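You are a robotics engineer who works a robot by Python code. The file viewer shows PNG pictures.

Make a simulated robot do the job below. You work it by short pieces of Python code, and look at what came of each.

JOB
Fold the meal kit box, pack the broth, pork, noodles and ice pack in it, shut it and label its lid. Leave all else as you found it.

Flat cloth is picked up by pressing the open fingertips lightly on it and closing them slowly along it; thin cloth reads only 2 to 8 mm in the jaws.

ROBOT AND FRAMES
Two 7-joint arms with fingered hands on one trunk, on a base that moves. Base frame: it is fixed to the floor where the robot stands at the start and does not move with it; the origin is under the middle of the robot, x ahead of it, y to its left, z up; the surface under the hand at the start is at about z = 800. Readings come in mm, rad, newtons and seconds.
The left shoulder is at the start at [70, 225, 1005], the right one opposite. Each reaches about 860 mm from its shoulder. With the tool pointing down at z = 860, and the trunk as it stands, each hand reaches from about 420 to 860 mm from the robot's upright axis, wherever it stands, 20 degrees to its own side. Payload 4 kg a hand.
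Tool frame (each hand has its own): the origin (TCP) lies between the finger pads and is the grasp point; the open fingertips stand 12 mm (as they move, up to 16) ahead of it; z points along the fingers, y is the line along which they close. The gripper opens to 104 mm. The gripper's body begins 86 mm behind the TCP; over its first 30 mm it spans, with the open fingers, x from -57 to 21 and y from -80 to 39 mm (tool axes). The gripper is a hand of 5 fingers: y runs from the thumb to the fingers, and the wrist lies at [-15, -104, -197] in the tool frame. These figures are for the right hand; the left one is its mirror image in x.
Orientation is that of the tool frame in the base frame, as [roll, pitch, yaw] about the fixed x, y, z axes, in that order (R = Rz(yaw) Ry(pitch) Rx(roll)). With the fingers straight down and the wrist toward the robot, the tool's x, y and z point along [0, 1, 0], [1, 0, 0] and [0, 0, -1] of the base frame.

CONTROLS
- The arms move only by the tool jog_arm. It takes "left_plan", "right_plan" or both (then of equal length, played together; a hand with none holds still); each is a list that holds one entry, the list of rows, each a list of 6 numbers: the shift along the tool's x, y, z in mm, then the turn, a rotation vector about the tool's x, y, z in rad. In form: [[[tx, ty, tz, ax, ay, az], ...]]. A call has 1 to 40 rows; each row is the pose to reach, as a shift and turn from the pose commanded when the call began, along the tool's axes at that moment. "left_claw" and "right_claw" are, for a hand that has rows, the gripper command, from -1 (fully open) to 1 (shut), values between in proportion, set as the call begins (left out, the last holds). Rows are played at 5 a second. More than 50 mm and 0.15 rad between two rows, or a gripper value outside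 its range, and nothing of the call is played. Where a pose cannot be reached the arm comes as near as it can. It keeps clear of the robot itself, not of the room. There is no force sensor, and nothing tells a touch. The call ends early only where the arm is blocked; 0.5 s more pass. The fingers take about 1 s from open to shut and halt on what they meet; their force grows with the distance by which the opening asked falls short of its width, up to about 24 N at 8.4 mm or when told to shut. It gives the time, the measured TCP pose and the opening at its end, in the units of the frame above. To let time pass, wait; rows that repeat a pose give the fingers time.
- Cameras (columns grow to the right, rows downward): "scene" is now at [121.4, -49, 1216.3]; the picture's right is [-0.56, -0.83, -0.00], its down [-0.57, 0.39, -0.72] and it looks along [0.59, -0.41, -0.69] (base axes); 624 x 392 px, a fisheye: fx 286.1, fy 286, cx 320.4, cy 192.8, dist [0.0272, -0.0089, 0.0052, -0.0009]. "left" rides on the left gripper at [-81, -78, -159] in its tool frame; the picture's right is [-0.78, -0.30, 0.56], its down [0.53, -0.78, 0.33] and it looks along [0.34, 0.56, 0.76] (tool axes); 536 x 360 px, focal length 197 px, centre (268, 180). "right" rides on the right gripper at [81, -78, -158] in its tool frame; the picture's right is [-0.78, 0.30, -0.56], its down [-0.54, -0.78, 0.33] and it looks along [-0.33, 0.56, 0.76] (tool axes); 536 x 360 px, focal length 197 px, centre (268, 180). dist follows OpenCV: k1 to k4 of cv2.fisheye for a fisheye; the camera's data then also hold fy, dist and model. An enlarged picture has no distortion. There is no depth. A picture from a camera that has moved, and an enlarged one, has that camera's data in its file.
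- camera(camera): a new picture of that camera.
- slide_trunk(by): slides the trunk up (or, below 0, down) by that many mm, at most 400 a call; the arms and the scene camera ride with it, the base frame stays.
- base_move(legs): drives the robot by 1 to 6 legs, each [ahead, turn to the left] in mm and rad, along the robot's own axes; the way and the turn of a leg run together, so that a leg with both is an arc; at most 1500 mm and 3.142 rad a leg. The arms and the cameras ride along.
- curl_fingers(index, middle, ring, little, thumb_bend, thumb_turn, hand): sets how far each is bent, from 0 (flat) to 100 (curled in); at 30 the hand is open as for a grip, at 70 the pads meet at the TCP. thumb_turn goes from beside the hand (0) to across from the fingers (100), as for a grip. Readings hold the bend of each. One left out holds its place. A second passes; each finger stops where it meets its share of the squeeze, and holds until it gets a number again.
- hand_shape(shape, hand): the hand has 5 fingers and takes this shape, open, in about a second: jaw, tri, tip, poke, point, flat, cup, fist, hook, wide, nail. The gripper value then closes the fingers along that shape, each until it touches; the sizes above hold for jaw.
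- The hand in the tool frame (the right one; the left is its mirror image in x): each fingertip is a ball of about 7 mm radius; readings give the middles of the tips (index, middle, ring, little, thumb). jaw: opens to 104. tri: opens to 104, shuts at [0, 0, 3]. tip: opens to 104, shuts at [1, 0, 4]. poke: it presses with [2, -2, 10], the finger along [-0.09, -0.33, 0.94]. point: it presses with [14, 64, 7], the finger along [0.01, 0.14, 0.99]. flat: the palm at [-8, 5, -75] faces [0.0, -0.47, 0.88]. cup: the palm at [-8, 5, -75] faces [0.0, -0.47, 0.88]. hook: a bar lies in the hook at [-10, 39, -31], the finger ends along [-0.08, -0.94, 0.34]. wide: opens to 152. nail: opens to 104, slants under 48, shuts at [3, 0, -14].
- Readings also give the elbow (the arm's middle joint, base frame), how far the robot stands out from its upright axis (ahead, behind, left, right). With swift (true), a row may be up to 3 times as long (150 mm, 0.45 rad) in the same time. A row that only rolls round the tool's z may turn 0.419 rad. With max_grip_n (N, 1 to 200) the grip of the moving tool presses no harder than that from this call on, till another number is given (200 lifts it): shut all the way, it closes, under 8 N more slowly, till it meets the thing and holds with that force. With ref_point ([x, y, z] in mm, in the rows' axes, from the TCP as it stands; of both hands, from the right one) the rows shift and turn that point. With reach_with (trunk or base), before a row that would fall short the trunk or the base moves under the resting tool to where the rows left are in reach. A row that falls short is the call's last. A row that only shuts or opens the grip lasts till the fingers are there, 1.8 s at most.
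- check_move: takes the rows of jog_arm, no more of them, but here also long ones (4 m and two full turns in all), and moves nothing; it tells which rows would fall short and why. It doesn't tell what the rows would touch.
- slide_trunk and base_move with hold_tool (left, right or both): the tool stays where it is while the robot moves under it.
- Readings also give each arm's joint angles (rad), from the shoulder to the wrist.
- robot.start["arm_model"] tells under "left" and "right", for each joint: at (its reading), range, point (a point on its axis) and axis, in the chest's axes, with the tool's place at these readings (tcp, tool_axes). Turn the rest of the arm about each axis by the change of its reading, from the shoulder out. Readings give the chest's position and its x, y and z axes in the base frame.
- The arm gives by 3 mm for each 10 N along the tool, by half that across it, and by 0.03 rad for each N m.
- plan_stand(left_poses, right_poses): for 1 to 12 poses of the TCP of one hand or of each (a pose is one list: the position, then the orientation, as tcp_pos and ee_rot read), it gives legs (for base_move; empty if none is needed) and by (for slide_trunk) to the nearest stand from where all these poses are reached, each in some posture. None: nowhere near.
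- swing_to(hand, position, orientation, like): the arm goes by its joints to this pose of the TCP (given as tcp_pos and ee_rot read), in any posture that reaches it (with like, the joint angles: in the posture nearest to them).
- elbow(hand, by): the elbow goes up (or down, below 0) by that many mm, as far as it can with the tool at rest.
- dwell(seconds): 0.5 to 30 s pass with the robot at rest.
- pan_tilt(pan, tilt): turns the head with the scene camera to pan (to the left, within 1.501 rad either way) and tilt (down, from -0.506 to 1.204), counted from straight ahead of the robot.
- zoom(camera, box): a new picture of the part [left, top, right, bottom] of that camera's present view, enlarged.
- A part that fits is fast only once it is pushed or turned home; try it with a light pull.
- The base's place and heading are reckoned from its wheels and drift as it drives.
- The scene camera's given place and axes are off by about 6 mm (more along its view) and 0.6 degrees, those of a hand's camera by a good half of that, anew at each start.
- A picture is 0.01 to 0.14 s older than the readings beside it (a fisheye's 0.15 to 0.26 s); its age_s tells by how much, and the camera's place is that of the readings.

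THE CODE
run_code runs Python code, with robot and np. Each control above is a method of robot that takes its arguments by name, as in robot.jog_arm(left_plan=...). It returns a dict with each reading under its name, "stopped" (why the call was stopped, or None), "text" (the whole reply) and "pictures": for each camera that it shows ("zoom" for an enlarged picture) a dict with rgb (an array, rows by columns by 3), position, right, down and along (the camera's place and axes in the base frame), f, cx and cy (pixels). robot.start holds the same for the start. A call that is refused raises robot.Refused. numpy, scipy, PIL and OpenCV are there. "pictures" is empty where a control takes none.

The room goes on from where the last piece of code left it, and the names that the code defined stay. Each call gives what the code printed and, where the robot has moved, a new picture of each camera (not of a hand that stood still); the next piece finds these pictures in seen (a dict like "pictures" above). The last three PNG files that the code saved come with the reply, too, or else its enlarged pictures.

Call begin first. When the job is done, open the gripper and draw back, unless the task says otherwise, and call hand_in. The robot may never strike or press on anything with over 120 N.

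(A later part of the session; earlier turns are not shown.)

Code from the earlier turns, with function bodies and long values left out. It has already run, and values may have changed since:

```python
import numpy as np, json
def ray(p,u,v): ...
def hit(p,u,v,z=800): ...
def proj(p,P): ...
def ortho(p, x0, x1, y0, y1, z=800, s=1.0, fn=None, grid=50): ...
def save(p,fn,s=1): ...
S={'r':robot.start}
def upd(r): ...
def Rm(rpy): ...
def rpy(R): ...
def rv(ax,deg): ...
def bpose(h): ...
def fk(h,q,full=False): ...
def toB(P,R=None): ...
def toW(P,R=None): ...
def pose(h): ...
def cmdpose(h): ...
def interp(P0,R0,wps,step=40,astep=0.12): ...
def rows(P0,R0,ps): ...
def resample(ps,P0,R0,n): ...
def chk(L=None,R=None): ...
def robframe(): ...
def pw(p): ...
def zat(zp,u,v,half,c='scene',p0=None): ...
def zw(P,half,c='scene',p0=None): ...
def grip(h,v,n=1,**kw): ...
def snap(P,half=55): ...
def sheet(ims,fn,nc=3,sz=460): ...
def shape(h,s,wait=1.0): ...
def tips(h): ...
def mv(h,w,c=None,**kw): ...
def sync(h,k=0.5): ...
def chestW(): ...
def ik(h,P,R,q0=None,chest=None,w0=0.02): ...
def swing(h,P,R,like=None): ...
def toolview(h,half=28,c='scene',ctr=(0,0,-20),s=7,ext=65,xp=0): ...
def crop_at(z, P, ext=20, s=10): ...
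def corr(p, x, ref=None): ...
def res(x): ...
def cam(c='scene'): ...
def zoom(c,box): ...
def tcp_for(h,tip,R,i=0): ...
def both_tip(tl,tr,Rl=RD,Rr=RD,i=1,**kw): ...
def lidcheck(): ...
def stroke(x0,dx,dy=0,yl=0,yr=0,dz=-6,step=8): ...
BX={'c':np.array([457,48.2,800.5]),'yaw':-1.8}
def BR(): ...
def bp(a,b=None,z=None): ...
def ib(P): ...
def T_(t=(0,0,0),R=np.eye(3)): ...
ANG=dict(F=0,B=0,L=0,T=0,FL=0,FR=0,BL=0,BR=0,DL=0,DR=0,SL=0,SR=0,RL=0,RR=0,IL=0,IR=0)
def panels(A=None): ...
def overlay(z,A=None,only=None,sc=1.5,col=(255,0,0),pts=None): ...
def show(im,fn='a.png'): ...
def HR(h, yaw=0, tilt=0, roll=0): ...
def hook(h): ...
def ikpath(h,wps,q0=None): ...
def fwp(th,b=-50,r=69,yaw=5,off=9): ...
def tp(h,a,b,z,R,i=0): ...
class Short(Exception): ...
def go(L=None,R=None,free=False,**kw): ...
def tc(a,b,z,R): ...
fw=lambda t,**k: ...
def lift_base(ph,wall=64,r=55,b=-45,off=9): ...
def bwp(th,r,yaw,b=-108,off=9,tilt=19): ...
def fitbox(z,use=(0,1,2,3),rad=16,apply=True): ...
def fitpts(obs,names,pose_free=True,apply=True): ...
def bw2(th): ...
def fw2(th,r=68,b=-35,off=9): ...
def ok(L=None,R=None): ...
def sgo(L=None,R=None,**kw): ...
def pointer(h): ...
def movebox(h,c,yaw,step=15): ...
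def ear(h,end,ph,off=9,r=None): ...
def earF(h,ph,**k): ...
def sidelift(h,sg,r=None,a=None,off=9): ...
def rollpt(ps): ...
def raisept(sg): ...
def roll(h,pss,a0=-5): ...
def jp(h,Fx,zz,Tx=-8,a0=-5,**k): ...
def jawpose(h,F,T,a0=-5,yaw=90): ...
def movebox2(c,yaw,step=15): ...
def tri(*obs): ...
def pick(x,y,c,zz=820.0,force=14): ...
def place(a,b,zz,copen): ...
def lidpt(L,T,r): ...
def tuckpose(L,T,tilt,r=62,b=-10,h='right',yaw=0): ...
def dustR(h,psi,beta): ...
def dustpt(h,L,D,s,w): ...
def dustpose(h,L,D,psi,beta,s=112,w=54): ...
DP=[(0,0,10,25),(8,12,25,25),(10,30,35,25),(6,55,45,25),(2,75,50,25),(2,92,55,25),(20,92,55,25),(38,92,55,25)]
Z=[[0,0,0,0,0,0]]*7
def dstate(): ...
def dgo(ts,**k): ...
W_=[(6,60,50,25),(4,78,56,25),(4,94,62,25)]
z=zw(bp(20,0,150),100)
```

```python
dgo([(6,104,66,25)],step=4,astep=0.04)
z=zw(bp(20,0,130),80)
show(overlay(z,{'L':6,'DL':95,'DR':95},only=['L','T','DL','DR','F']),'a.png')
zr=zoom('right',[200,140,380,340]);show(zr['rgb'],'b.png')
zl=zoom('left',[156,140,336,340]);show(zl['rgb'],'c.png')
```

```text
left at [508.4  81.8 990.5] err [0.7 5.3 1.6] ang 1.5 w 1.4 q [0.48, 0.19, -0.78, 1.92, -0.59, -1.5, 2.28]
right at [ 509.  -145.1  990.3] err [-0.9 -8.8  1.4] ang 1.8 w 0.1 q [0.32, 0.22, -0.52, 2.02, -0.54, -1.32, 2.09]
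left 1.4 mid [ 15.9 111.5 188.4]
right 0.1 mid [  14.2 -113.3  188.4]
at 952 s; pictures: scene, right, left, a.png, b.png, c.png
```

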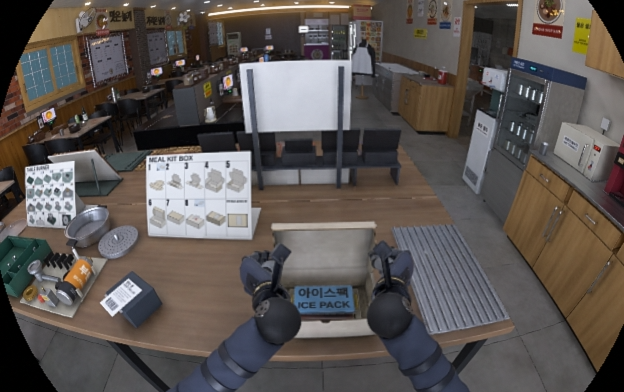

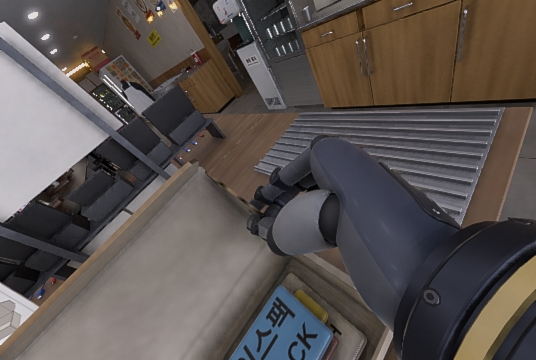

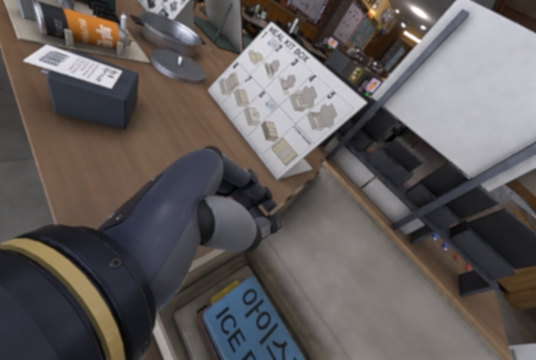

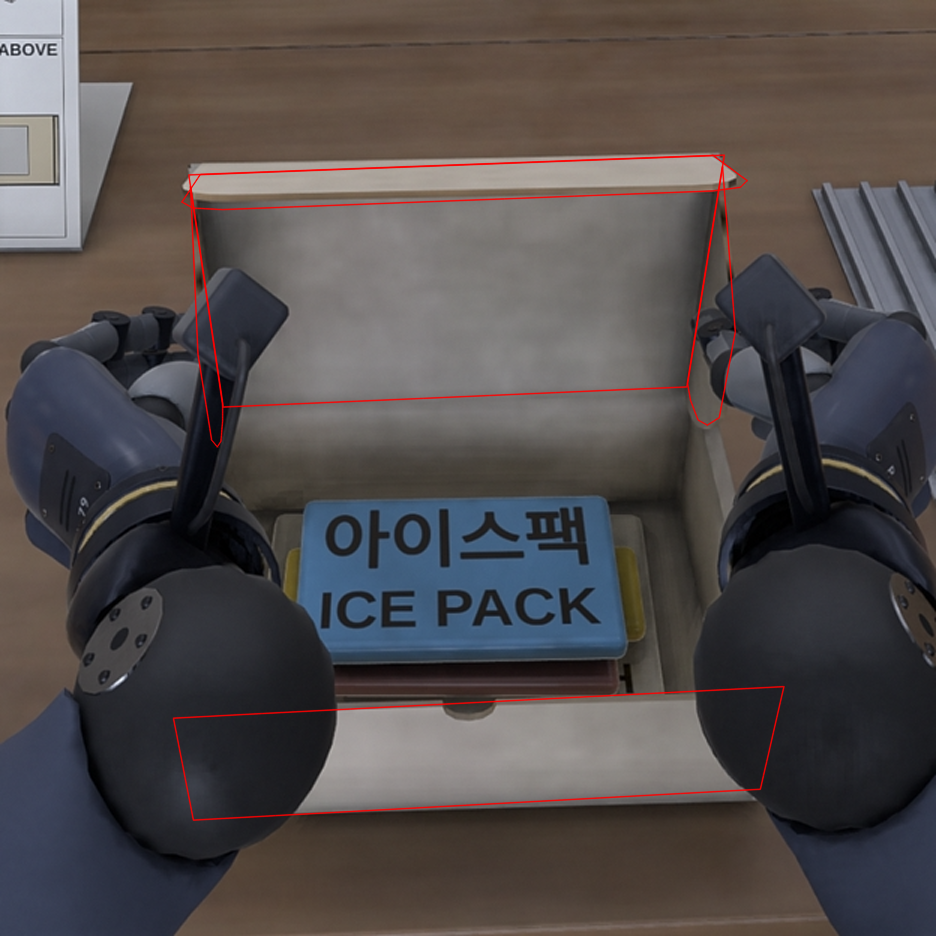

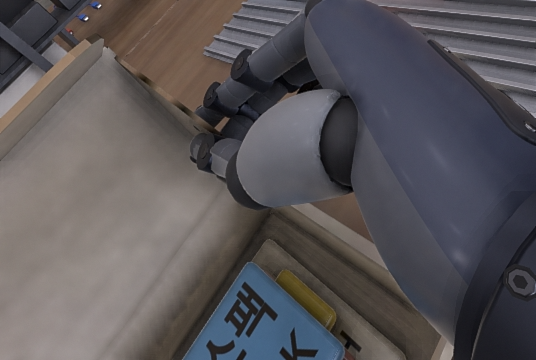

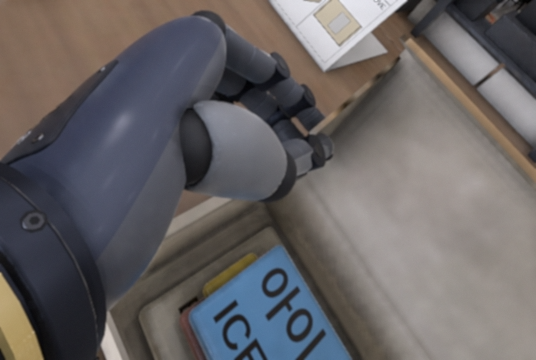

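```python
dgo([(14,103,66,25),(22,103,66,24)],step=5,astep=0.04)
dgo([(30,103,66,23),(38,103,66,22)],step=5,astep=0.04)
z=zw(bp(0,0,110),80)
show(overlay(z,{'L':37,'DL':94,'DR':94},only=['L','T','DL','DR','F']),'a.png')
zr=zoom('right',[200,140,380,340]);show(zr['rgb'],'b.png')
zl=zoom('left',[156,140,336,340]);show(zl['rgb'],'c.png')
```

```text
left at [481.1  83.6 970.5] err [0.1 6.4 3.7] ang 1.7 w 1.1 q [0.39, 0.22, -0.81, 1.97, -0.67, -1.47, 2.34]
right at [ 481.5 -144.   971.7] err [-1.8 -6.6  4.9] ang 1.8 w 0.1 q [0.21, 0.23, -0.53, 2.07, -0.61, -1.26, 2.15]
left 1.1 mid [-11.8 113.  168.2]
right 0.1 mid [ -13.4 -112.2  168. ]
left at [461.8  82.5 939.4] err [0.3 5.5 1.2] ang 1.2 w 2.2 q [0.31, 0.25, -0.85, 1.97, -0.74, -1.42, 2.44]
right at [ 461.4 -143.4  942.7] err [-2.4 -5.7  4.5] ang 1.6 w 0.1 q [0.11, 0.26, -0.55, 2.07, -0.7, -1.18, 2.26]
left 2.2 mid [-30.9 112.7 136.6]
right 0.1 mid [ -33.6 -111.5  139.3]
at 955 s; pictures: scene, right, left, a.png, b.png, c.png
```

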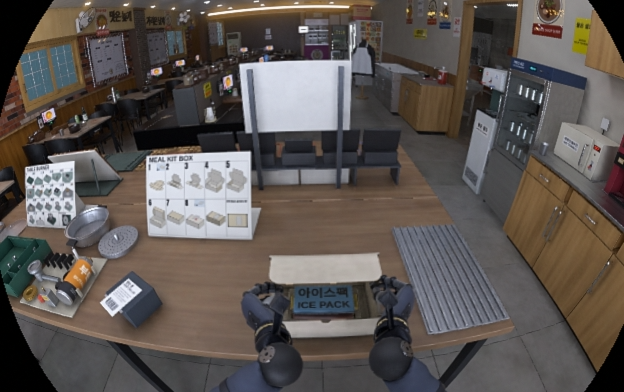

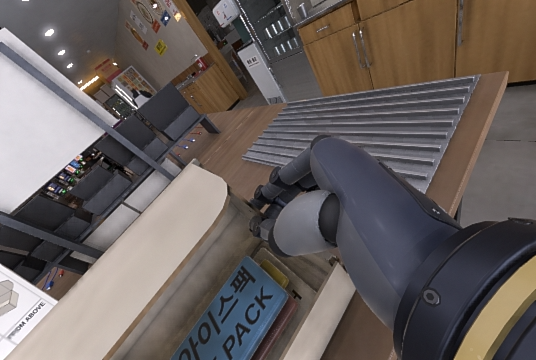

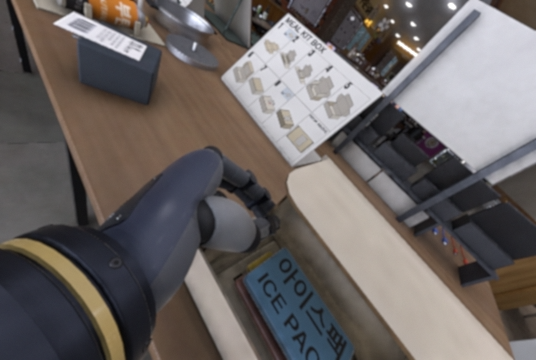

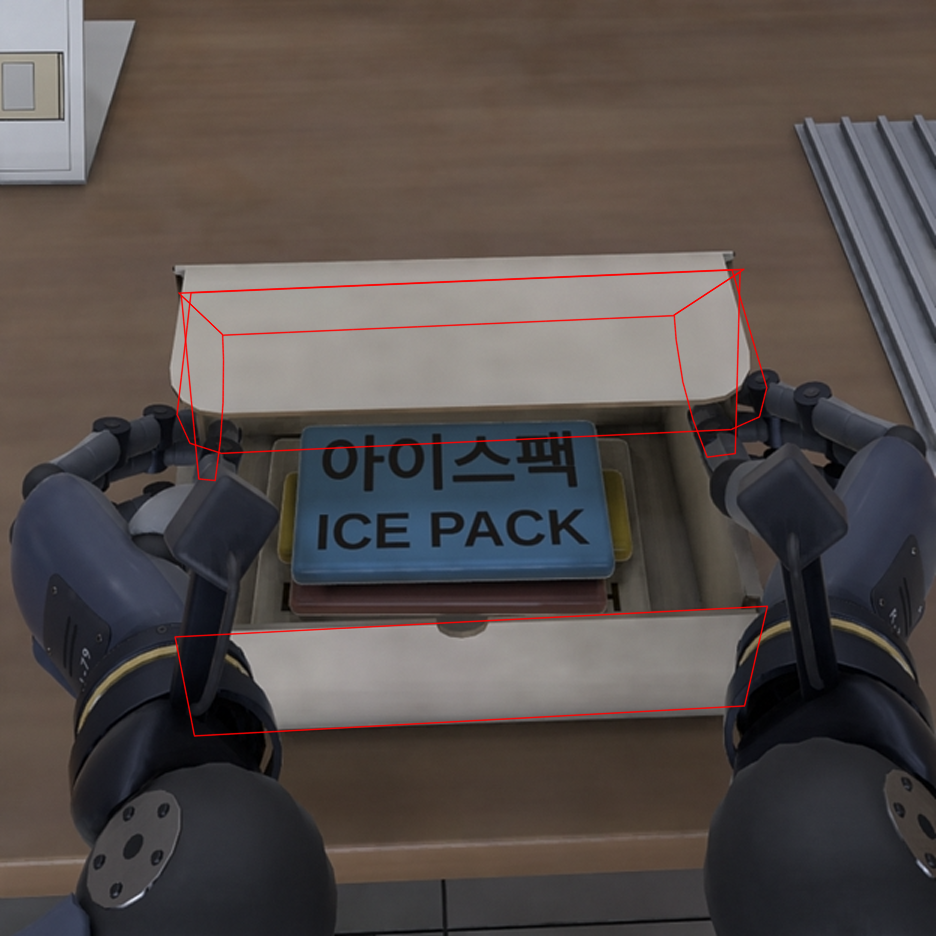

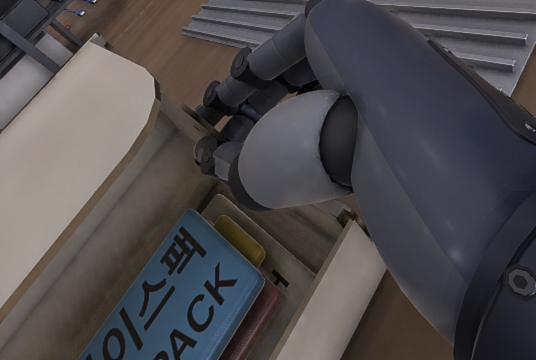

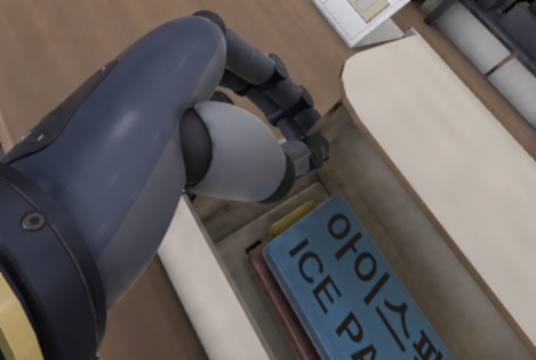

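```python
obs=[(z,1.5,'L',(163,118),(175,270)),(z,1.5,'L',(163,-118),(733,255)),(z,1.5,'T',(78,95),(215,415)),(z,1.5,'T',(78,-95),(705,406)),(z,1.5,'F',(-81.5,0),(461,621)),(z,1.5,'F',(0,-110),(715,715)),(z,1.5,'F',(0,80),(290,728))]
fitpts(obs,['L','T'],apply=False)
for h in ('left','right'): print(ib(tips(h)))
```

```text
pose [495.5 -28.3  -0.8] {'L': 33.8, 'T': 57.0} res [-0.1 -1.3  2.1 -0.8 -1.7  1.5  5.9 -0.4  1.6  0.7 -5.8 -0.4 -1.5 -0.4]
[[-25.6 118.8 141.8]
 [-29.6 119.2 128. ]
 [-44.6 116.2 114.1]
 [-56.1 127.  105.1]
 [-34.3 106.5 138.4]]
[[ -26.  -116.9  146.8]
 [ -34.2 -118.3  129.8]
 [ -46.  -117.9  117.6]
 [ -59.2 -126.   106.6]
 [ -37.  -105.4  140.4]]
at 955 s; pictures: none, as the robot has not moved
```

```python
BX['c'][:2]=[495.5,-29];BX['yaw']=-0.3
dgo([(42,102,66,29),(46,101,66,36)],step=4,astep=0.04)
for h in ('left','right'): print(ib(tips(h)))
z=zw(bp(0,0,110),80)
show(overlay(z,{'L':41,'DL':93,'DR':93},only=['L','T','DL','DR','F']),'a.png')
```

```text
left at [455.8  84.3 924.3] err [-0.6  4.1  1.6] ang 1.1 w 1.9 q [0.36, 0.23, -0.83, 1.99, -0.56, -1.59, 2.21]
right at [ 452.9 -142.2  924.9] err [-2.3 -4.4  2.2] ang 1.4 w 0.1 q [0.18, 0.23, -0.56, 2.09, -0.56, -1.43, 2.03]
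left 1.9 mid [-39.5 112.4 120.7]
right 0.1 mid [ -40.8 -110.3  122.4]
[[-33.3 117.9 124.7]
 [-40.  118.3 114.1]
 [-56.9 118.7 102.5]
 [-69.9 130.2  97.4]
 [-42.4 106.8 122.1]]
[[ -32.9 -116.   125.9]
 [ -43.6 -118.   114.6]
 [ -57.3 -120.5  103.3]
 [ -72.5 -129.4   96.2]
 [ -43.3 -103.7  124.5]]
at 957 s; pictures: scene, right, left, a.png
```

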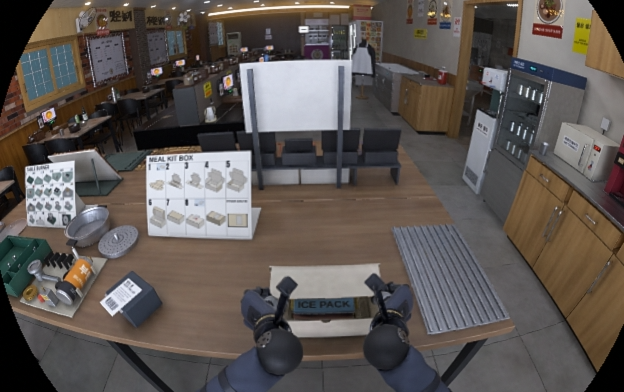

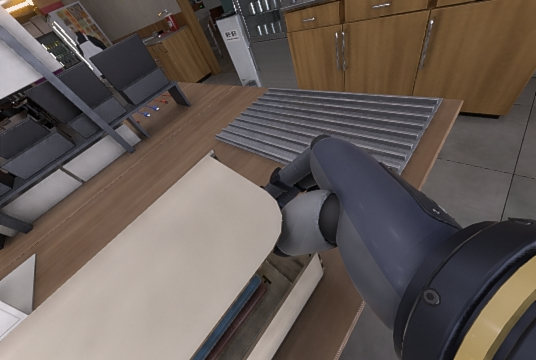

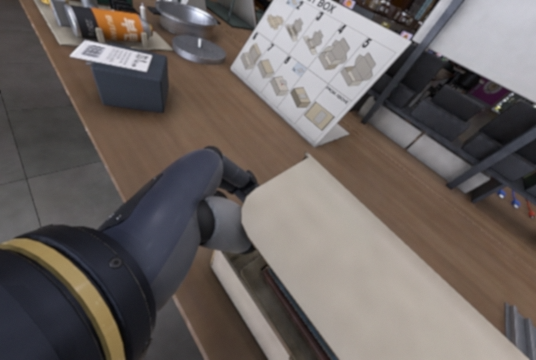

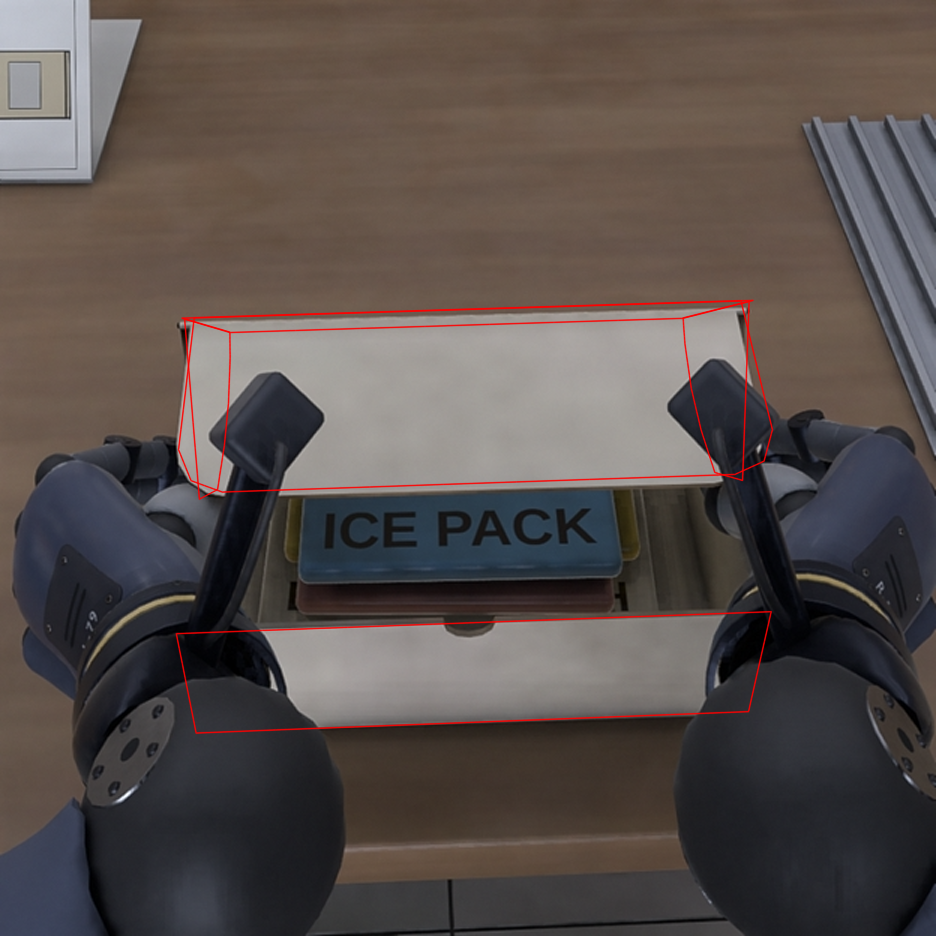

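```python
dgo([(45,90,64,36)],step=3,astep=0.04)
r=grip('right',-0.3,6);print(r['right_grip_width'])
P,R=cmdpose('right')
d=-R[:,2].copy();d[2]=0.25;d/=np.linalg.norm(d)
go(R=[(P+d*30,R),(P+d*60+[0,-10,0],R)],step=8,free=True)
print(ib(tips('right')))
z=zw(bp(0,0,110),80)
show(overlay(z,{'L':42,'DL':89,'DR':89},only=['L','T','DL','DR','F']),'a.png')
```

```text
left at [455.7  92.3 924.4] err [-0.8  1.7  0.3] ang 0.7 w 1.7 q [0.35, 0.27, -0.8, 2.02, -0.52, -1.54, 2.19]
right at [ 455.2 -148.7  925.8] err [-0.  -0.5  1.7] ang 1.0 w 0.1 q [0.18, 0.26, -0.54, 2.11, -0.5, -1.4, 2.0]
left 1.7 mid [-40.  119.6 120.9]
right 0.1 mid [ -38.5 -116.9  122.2]
68.2
right at [ 403.2 -184.3  941.2] err [-0.4 -1.2 -0.6] ang 0.2 w 68.2 q [0.04, 0.38, -0.47, 2.32, -0.44, -1.44, 1.97]
[[ -67.7 -189.4  142.4]
 [ -76.2 -193.7  130.1]
 [ -88.  -199.7  118.1]
 [-104.  -209.5  114.2]
 [-108.5 -116.6  138.7]]
at 964 s; pictures: scene, right, left, a.png
```

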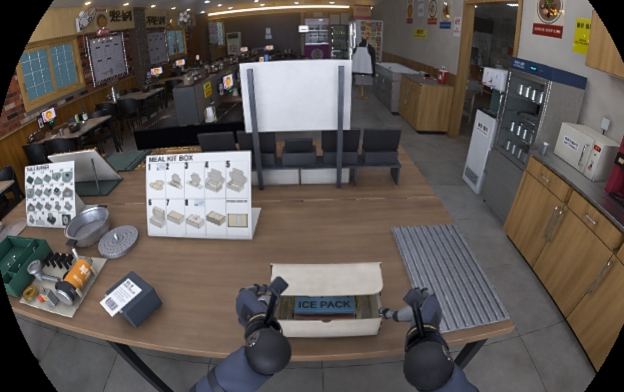

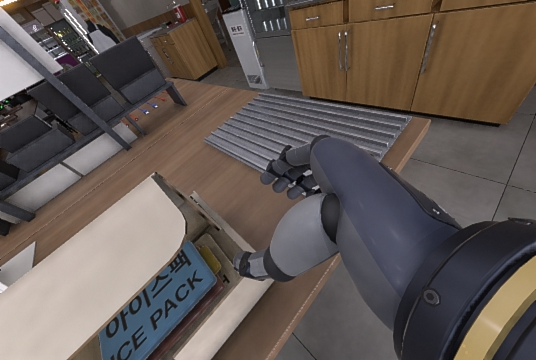

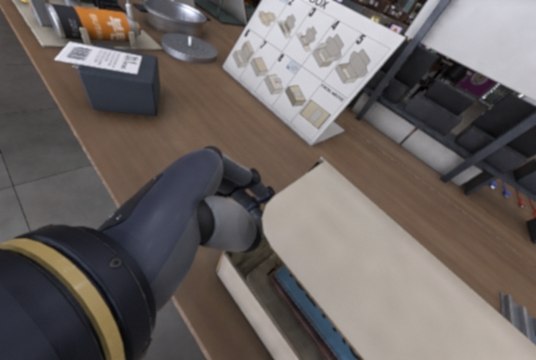

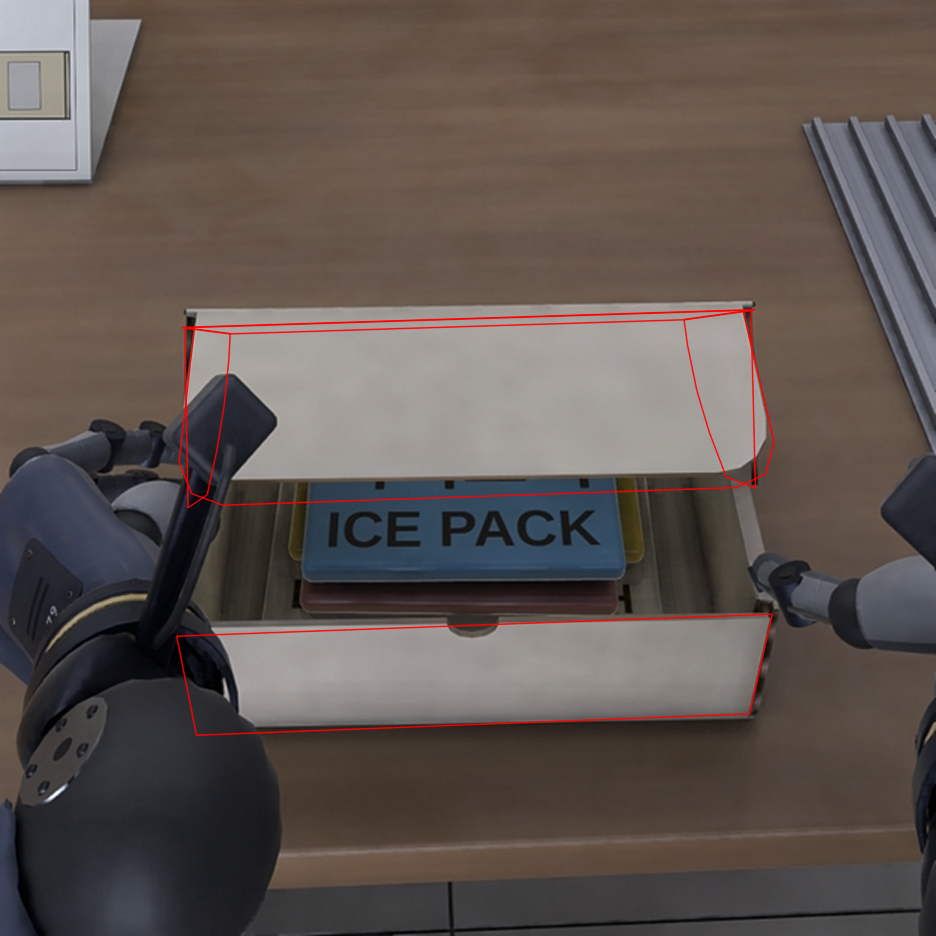

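```python
obs=[(z,1.5,'L',(163,118),(186,314)),(z,1.5,'L',(163,-118),(753,305)),(z,1.5,'T',(78,95),(225,484)),(z,1.5,'T',(78,-95),(730,476)),(z,1.5,'F',(-81.5,0),(472,620)),(z,1.5,'F',(0,-125.5),(752,718)),(z,1.5,'F',(-81.5,-125.5),(773,616))]
fitpts(obs,['L','T'],apply=True);ANG['DL']=ANG['DR']=89
def squeeze(L,T,s=135,r=57,b=0,gf=0,gt=0,h='right'):
    Ls=np.radians(L+ANG['B']-90);Ts=Ls+np.radians(T);a0=82-81.5*np.sin(np.radians(ANG['B']-90))
    H=np.array([a0,81.5]);e=np.array([-np.sin(Ls),np.cos(Ls)]);n=np.array([np.cos(Ls),np.sin(Ls)])
    e2=np.array([-np.sin(Ts),np.cos(Ts)]);n2=np.array([np.cos(Ts),np.sin(Ts)])
    F=H+s*e+(8.5+gf)*n;Th=H+163*e+r*e2+(8.5+gt)*n2
    d=F-Th;dist=np.linalg.norm(d);tilt=np.degrees(np.arctan2(d[1],d[0]));m=(F+Th)/2
    R=HR(h,0,tilt);w=dist-15.3
    tip=H+163*e+78*e2
    return (bp(m[0],b,m[1])-R@np.array([0,0,4.]),R),1-2*w/104,dict(F=F.round(1),Th=Th.round(1),tilt=round(tilt,1),w=round(w,1),tip=tip.round(1))
for t in [(40,57),(42,70),(44,85),(46,100),(48,108),(56,108),(62,108),(68,106)]:
    print(t,squeeze(*t)[1:])
(P,R),c,_=squeeze(ANG['L'],ANG['T'],b=-50,gf=5,gt=8)
sgo(R=[([400,-250,990],dustR('right',60,45)),([430,-250,1070],HR('right',10,0)),(P+[0,0,55],R)],rc=c,free=True)
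print(ib(tips('right')))
```

```text
pose [497.  -30.6  -1.6] {'L': 41.0, 'T': 55.2} res [-0.2 -0.7  1.5 -0.3 -1.7  0.3  1.7  0.4  1.2  0.6 -1.6 -1.  -0.7  0.3]
(40, 57) (np.float64(-0.32037142565816823), {'F': array([ -0.3, 189.5]), 'Th': array([-82.6, 206.1]), 'tilt': np.float64(-11.4), 'w': np.float64(68.7), 'tip': array([-102.3,  194.9])})
(42, 70) (np.float64(-0.26543823105942144), {'F': array([ -4.1, 186.6]), 'Th': array([-85.2, 187.3]), 'tilt': np.float64(-0.5), 'w': np.float64(65.8), 'tip': array([-101.3,  171.4])})
(44, 85) (np.float64(-0.18073393608936517), {'F': array([ -7.7, 183.6]), 'Th': array([-82.7, 167.7]), 'tilt': np.float64(11.9), 'w': np.float64(61.4), 'tip': array([-93.5, 147.8])})
(46, 100) (np.float64(-0.07525850812499346), {'F': array([-11.2, 180.4]), 'Th': array([-75.8, 150.5]), 'tilt': np.float64(24.8), 'w': np.float64(55.9), 'tip': array([-80.3, 128.3])})
(48, 108) (np.float64(-0.011487108949553182), {'F': array([-14.6, 177.1]), 'Th': array([-71.6, 140.3]), 'tilt': np.float64(32.8), 'w': np.float64(52.6), 'tip': array([-72.2, 117.6])})
(56, 108) (np.float64(-0.011487108949552294), {'F': array([-27. , 162.9]), 'Th': array([-78.3, 118.5]), 'tilt': np.float64(40.8), 'w': np.float64(52.6), 'tip': array([-75.7,  96. ])})
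(62, 108) (np.float64(-0.011487108949552072), {'F': array([-34.9, 151.1]), 'Th': array([-81.3, 101.6]), 'tilt': np.float64(46.8), 'w': np.float64(52.6), 'tip': array([-76.3,  79.5])})
(68, 106) (np.float64(-0.027878434779758265), {'F': array([-41.5, 138.6]), 'Th': array([-84.5,  85. ]), 'tilt': np.float64(51.3), 'w': np.float64(53.4), 'tip': array([-78. ,  63.2])})
right at [ 454.   -78.  1061.7] err [-0.4  1.4  0.2] ang 0.3 w 74.9 q [1.4, 0.44, -1.11, 1.67, 1.06, -1.8, 1.08]
[[ -0.4 -42.9 246.8]
 [  0.4 -59.4 247.7]
 [  1.6 -77.7 250.2]
 [  6.  -91.  264.5]
 [-85.6 -48.7 269.2]]
at 968 s; pictures: scene, right
```

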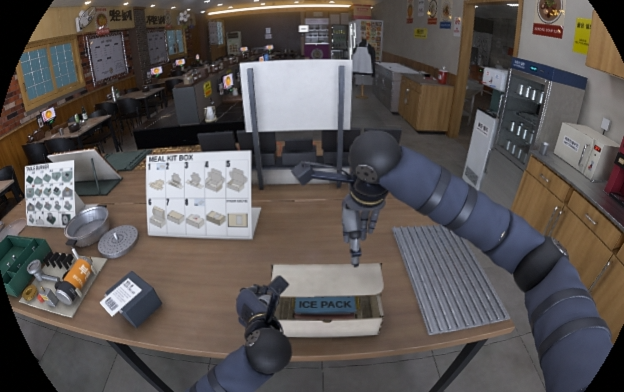

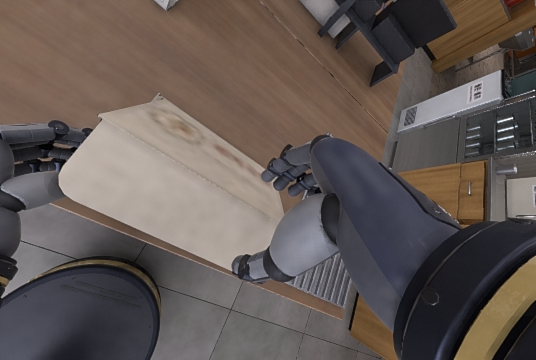

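```python
(P,R),c,_=squeeze(ANG['L'],ANG['T'],b=3,gf=3,gt=4)
sgo(R=[(P+[0,0,40],R),(P,R)],rc=c,step=12,free=True)
print(ib(tips('right')),_)
r=grip('left',-0.3,6);print(r['left_grip_width'])
P,R=cmdpose('left')
d=-R[:,2].copy();d[2]=0.15;d/=np.linalg.norm(d)
go(L=[(P+d*30,R),(P+d*60+[0,10,0],R),(P+d*60+[0,70,20],R)],step=10,free=True)
z=zw(bp(0,0,110),80)
show(overlay(z,only=['L','T','DL','DR','F']),'a.png')
```

```text
right at [ 455.4  -26.6 1003.4] err [-0.  -0.2 -0.5] ang 0.2 w 72.6 q [1.33, 0.34, -1.2, 1.64, 0.95, -1.71, 1.17]
[[ -0.6   9.3 189.7]
 [ -0.6  -8.7 189.3]
 [  1.  -24.4 193.2]
 [  5.3 -38.7 205.5]
 [-85.2   2.8 209.7]] {'F': array([ -0., 190.]), 'Th': array([-85.3, 208.9]), 'tilt': np.float64(-12.5), 'w': np.float64(72.1), 'tip': array([-104.7,  194. ])}
66.9
left at [403.9 186.1 955.6] err [ 0.3 -0.7  0.6] ang 0.2 w 66.9 q [0.2, 0.57, -0.63, 2.34, -0.34, -1.56, 2.16]
at 977 s; pictures: scene, right, left, a.png
```

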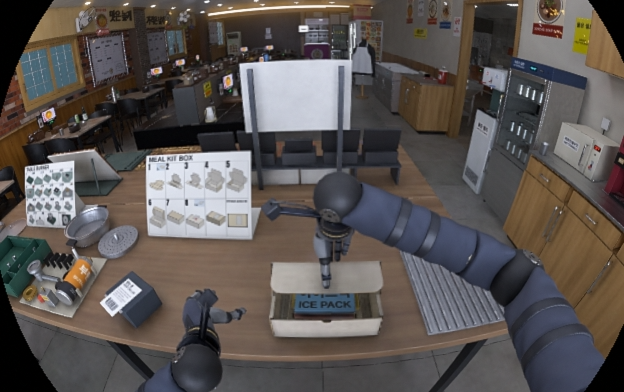

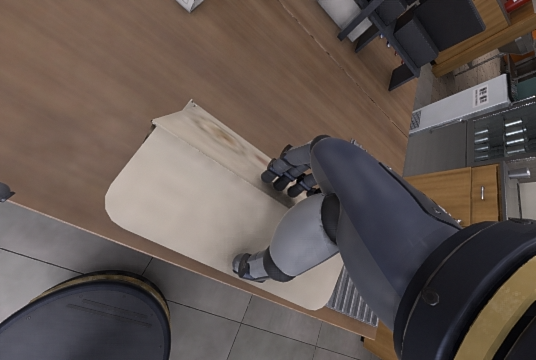

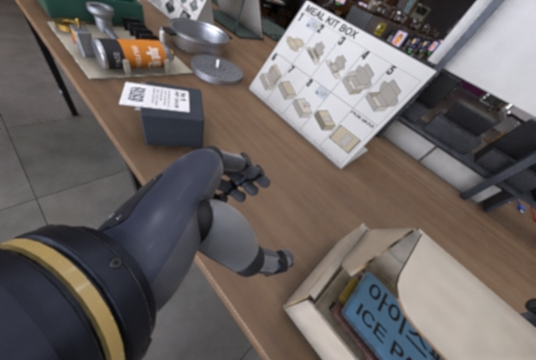

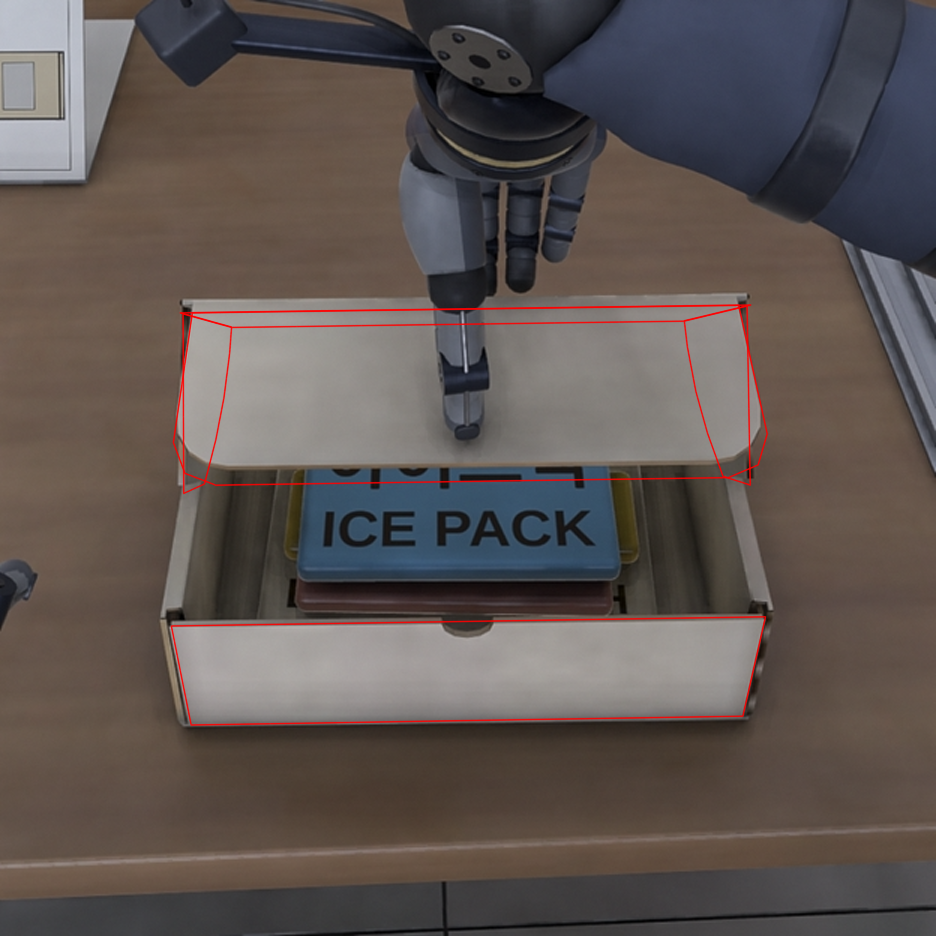

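```python
sgo(L=([490,200,930],dustR('left',5,20)),lc=0.5,free=True)
def sq(ts,b=3,s=135,r=57,gf=0,gt=0,step=4):
    for t in ts:
        (P,R),c,inf=squeeze(*t,b=b,s=s,r=r,gf=gf,gt=gt)
        sgo(R=(P,R),rc=float(c),step=step,astep=0.04)
        T_=ib(tips('right'));print(t,'F',T_[:2].mean(0)[[0,2]],inf['F'],'Th',T_[4][[0,2]],inf['Th'])
sq([(40,58),(41,66),(42,74),(43,82)])
pl=cam('left');zl=zw(bp(-30,100,130),70,'left',pl)
show(overlay(zl,{'L':43,'T':82},only=['L','T','F','SL'],sc=2),'b.png')
z=zw(bp(0,0,110),80)
show(overlay(z,{'L':43,'T':82},only=['L','T','F']),'a.png')
```

```text
left at [489.5 199.2 929.7] err [-0.5 -0.8 -0.3] ang 0.1 w 26.5 q [1.35, 1.04, -1.96, 1.54, 0.69, 0.39, 2.0]
right at [ 456.9  -26.8 1002.2] err [ 0.5 -0.4  0.5] ang 0.2 w 65.2 q [1.32, 0.35, -1.21, 1.66, 0.92, -1.7, 1.18]
(40, 58) F [ -0.6 190.3] [ -0.3 189.5] Th [-78.3 205.2] [-82.7 205.1]
right at [453.9 -26.4 995. ] err [-0.4 -0.  -0.6] ang 0.1 w 58.5 q [1.3, 0.37, -1.25, 1.76, 0.8, -1.68, 1.25]
(41, 66) F [ -7.2 187.3] [ -2.2 188.1] Th [-78.7 194.7] [-84.1 194.2]
right at [452.9 -26.8 989.7] err [-0.1 -0.5  0.2] ang 0.4 w 65.2 q [1.28, 0.4, -1.28, 1.85, 0.68, -1.65, 1.31]
(42, 74) F [ -5.4 186.8] [ -4.1 186.6] Th [-85.5 184.5] [-84.  183.5]
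right at [453.8 -25.2 985.6] err [1.6 1.1 2. ] ang 0.3 w 63.3 q [1.26, 0.42, -1.35, 1.92, 0.54, -1.63, 1.38]
(43, 82) F [ -5.4 187.2] [ -5.9 185.1] Th [-83.4 176.2] [-82.6 173.2]
at 983 s; pictures: scene, right, left, b.png, a.png
```

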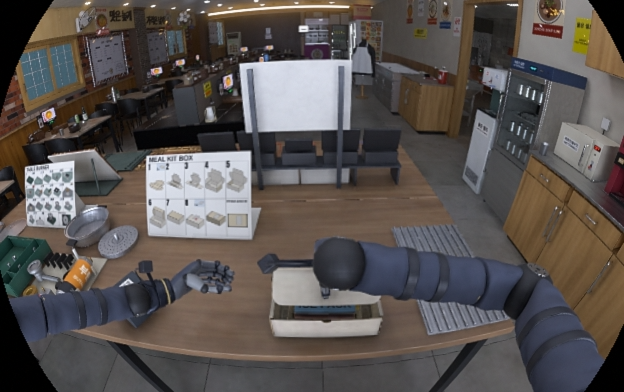

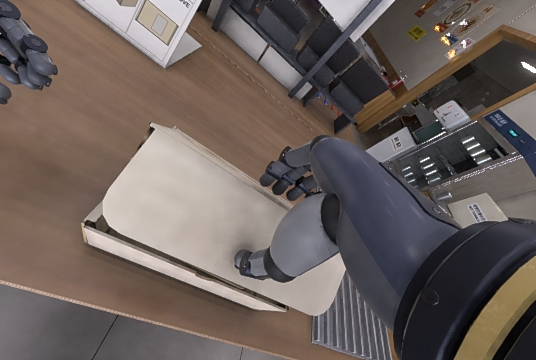

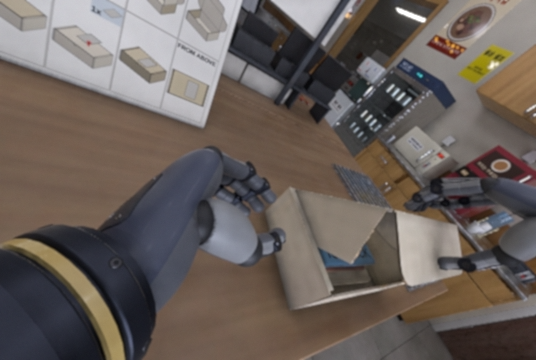

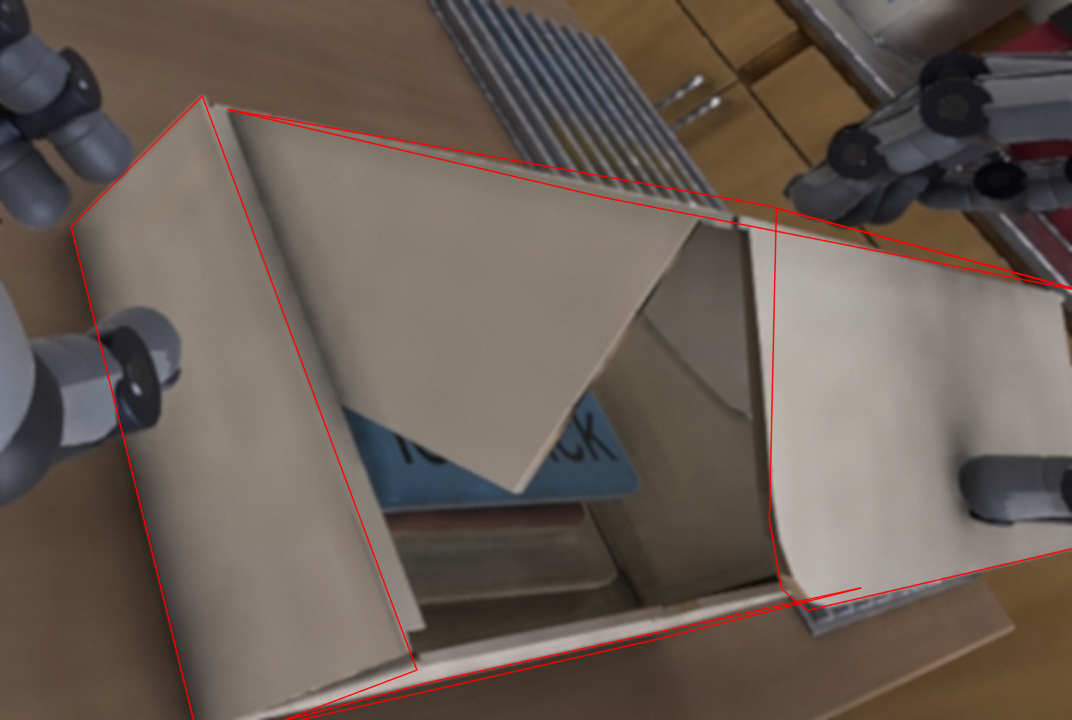

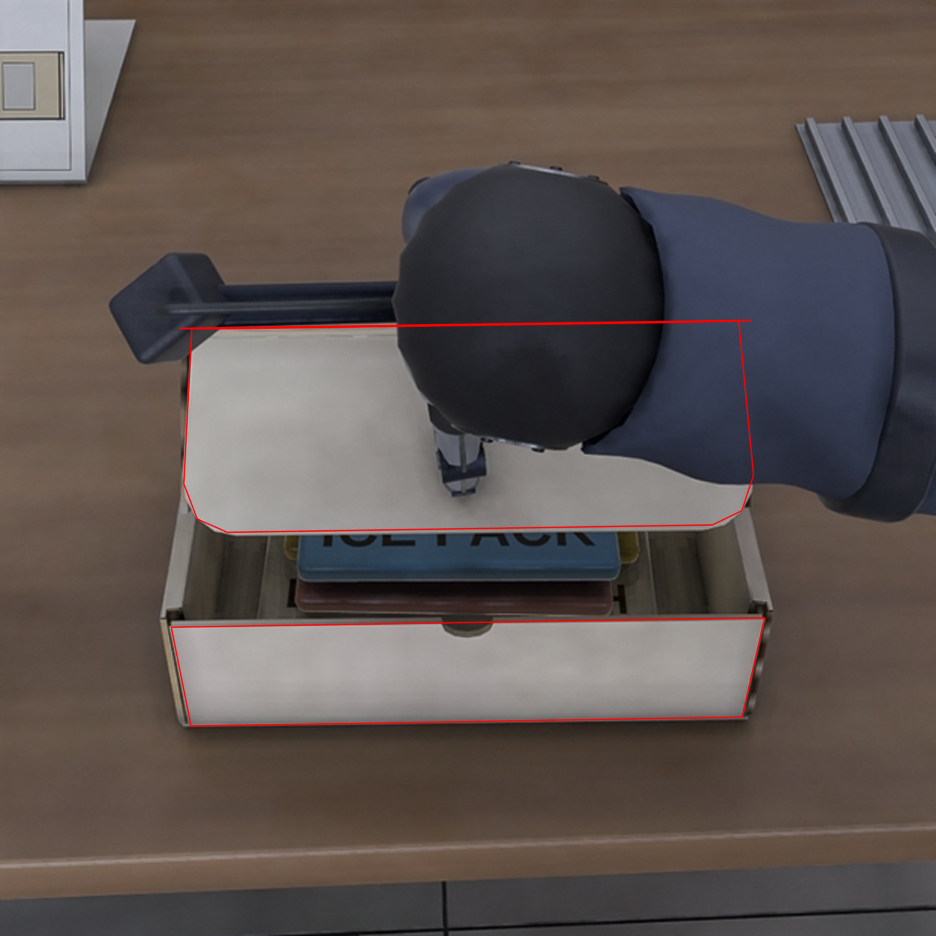

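```python
sq([(45,92),(47,102),(49,112)])
def look(A):
    global z,zl
    pl=cam('left');zl=zw(bp(-50,100,110),70,'left',pl)
    show(overlay(zl,A,only=['L','T','F','SL'],sc=2),'b.png')
    z=zw(bp(-20,0,90),75)
    show(overlay(z,A,only=['L','T','F']),'a.png')
look({'L':50,'T':106})
```

```text
right at [449.4 -27.5 975.5] err [-1.8 -1.2  0.6] ang 0.3 w 61.1 q [1.22, 0.44, -1.43, 2.0, 0.32, -1.62, 1.46]
(45, 92) F [-11.8 182.5] [ -9.4 182. ] Th [-85.9 160. ] [-80.1 159.1]
right at [449.8 -26.2 968.1] err [-1.3  0.1  1.4] ang 0.3 w 57.7 q [1.17, 0.44, -1.52, 2.04, 0.08, -1.62, 1.54]
(47, 102) F [-14.3 179.8] [-12.9 178.8] Th [-80.2 146.8] [-75.5 146.5]
right at [450.5 -27.2 961. ] err [-1.6 -0.9  1.8] ang 0.3 w 54.7 q [1.14, 0.44, -1.62, 2.04, -0.17, -1.63, 1.62]
(49, 112) F [-18.2 176.5] [-16.2 175.4] Th [-75.6 135.7] [-69.1 135.7]
at 988 s; pictures: scene, right, b.png, a.png
```

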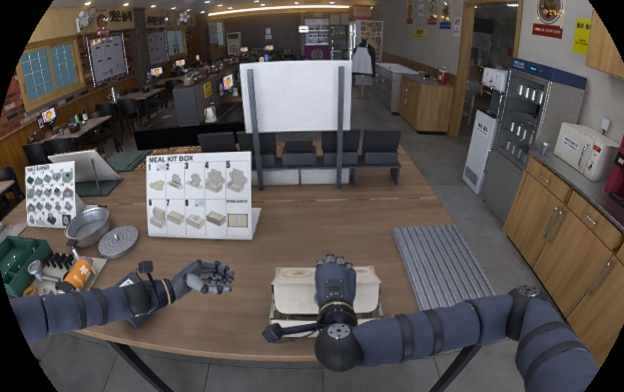

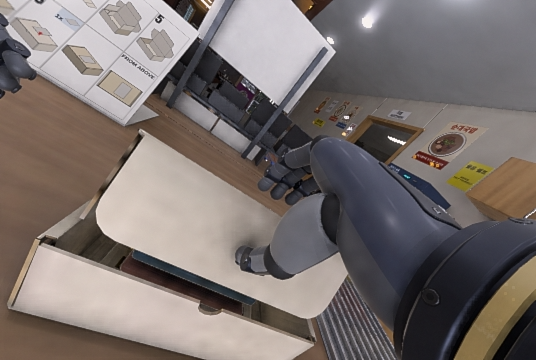

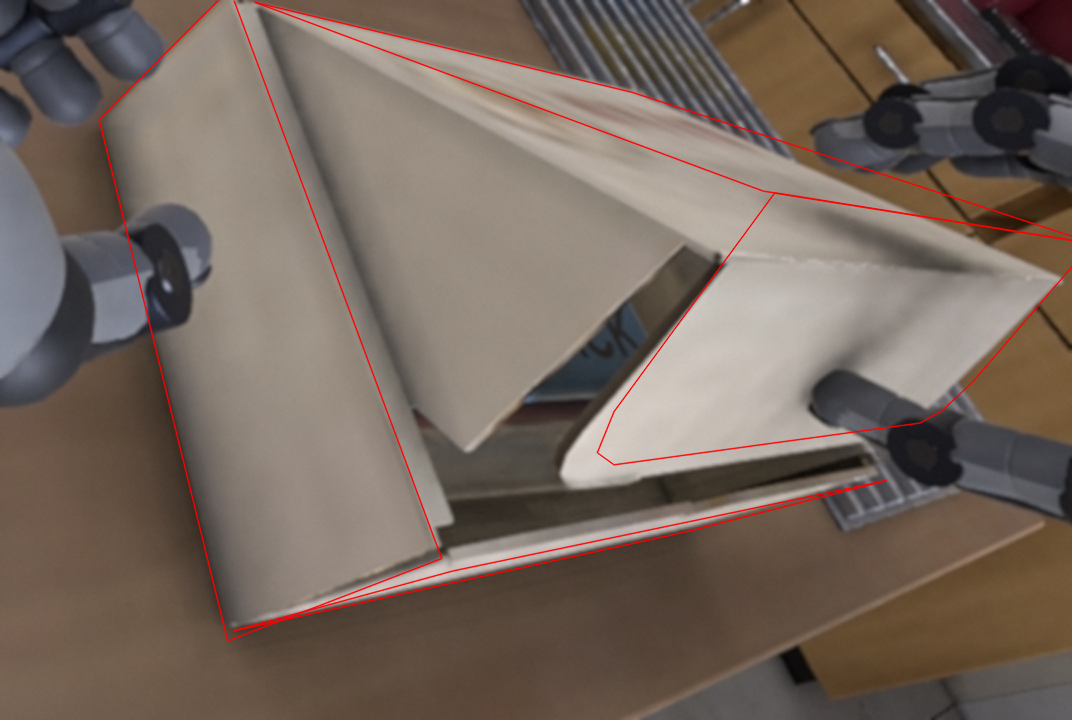

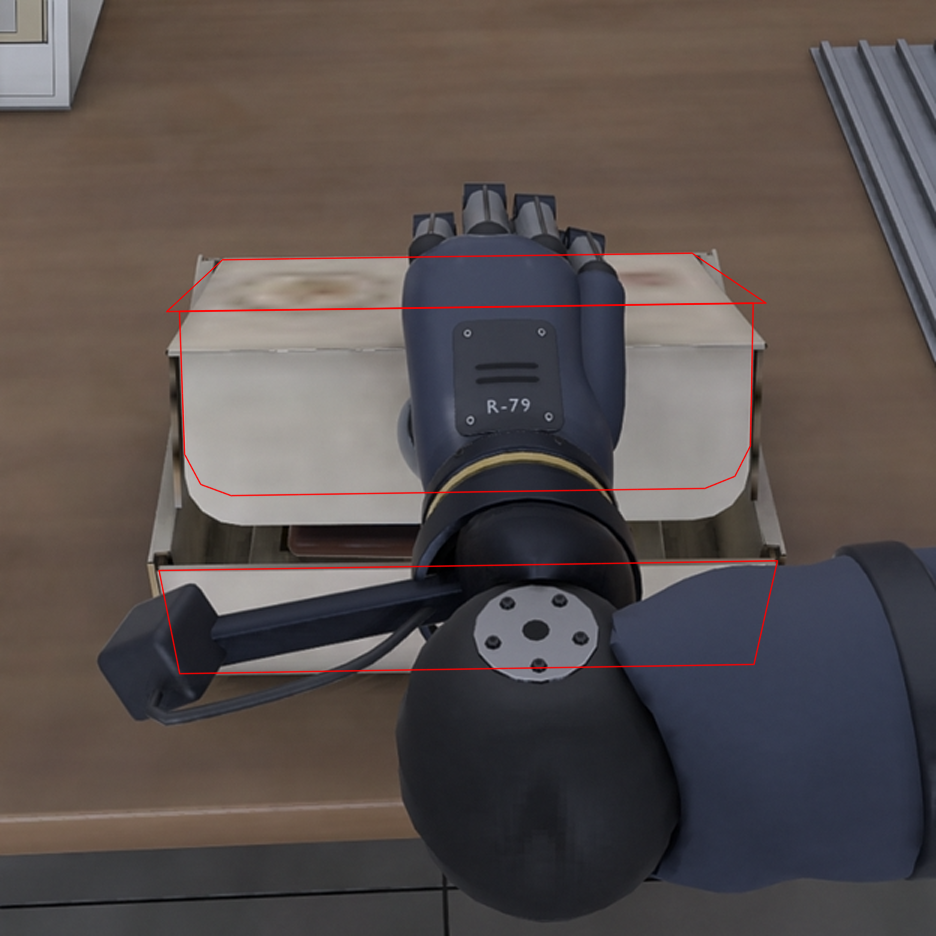

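```python
obs=[(z,1.5,'L',(163,118),(169,352)),(z,1.5,'L',(163,-118),(766,346)),(z,1.5,'T',(78,95),(238,525)),(z,1.5,'T',(78,-95),(692,519)),(z,1.5,'F',(-81.5,125.5),(158,567)),(z,1.5,'F',(0,-125.5),(756,665)),(z,1.5,'F',(-81.5,-125.5),(778,561)),(z,1.5,'F',(0,125.5),(178,673))]
fitpts(obs,['L','T'],apply=True)
print(squeeze(ANG['L'],ANG['T'],r=42))
print(ib(tips('right')))
show(overlay(zl,None,only=['L','T','F','SL'],sc=2),'b.png')
```

```text
pose [498.2 -30.5  -2. ] {'L': 55.0, 'T': 37.9} res [ -1.4  -3.1  -0.3  -2.9 -14.8   2.3  19.6   2.7  -0.1  -0.7  -2.1  -0.9  -1.3  -0.6   0.2  -2.2]
((array([438.3, -28.5, 976.4]), array([[ 0. ,  1. , -0.2],
       [ 1. , -0. ,  0. ],
       [ 0. , -0.2, -1. ]])), np.float64(-0.08792759229777958), {'F': array([-25.6, 164.6]), 'Th': array([-95.9, 179.3]), 'tilt': np.float64(-11.8), 'w': np.float64(56.6), 'tip': array([-131.4,  168.6])})
[[-18.8   7.9 176.3]
 [-19.9  -9.5 176.6]
 [-20.1 -25.1 179.5]
 [-27.  -39.9 191.5]
 [-76.7   1.7 135.7]]
at 988 s; pictures: b.png
```

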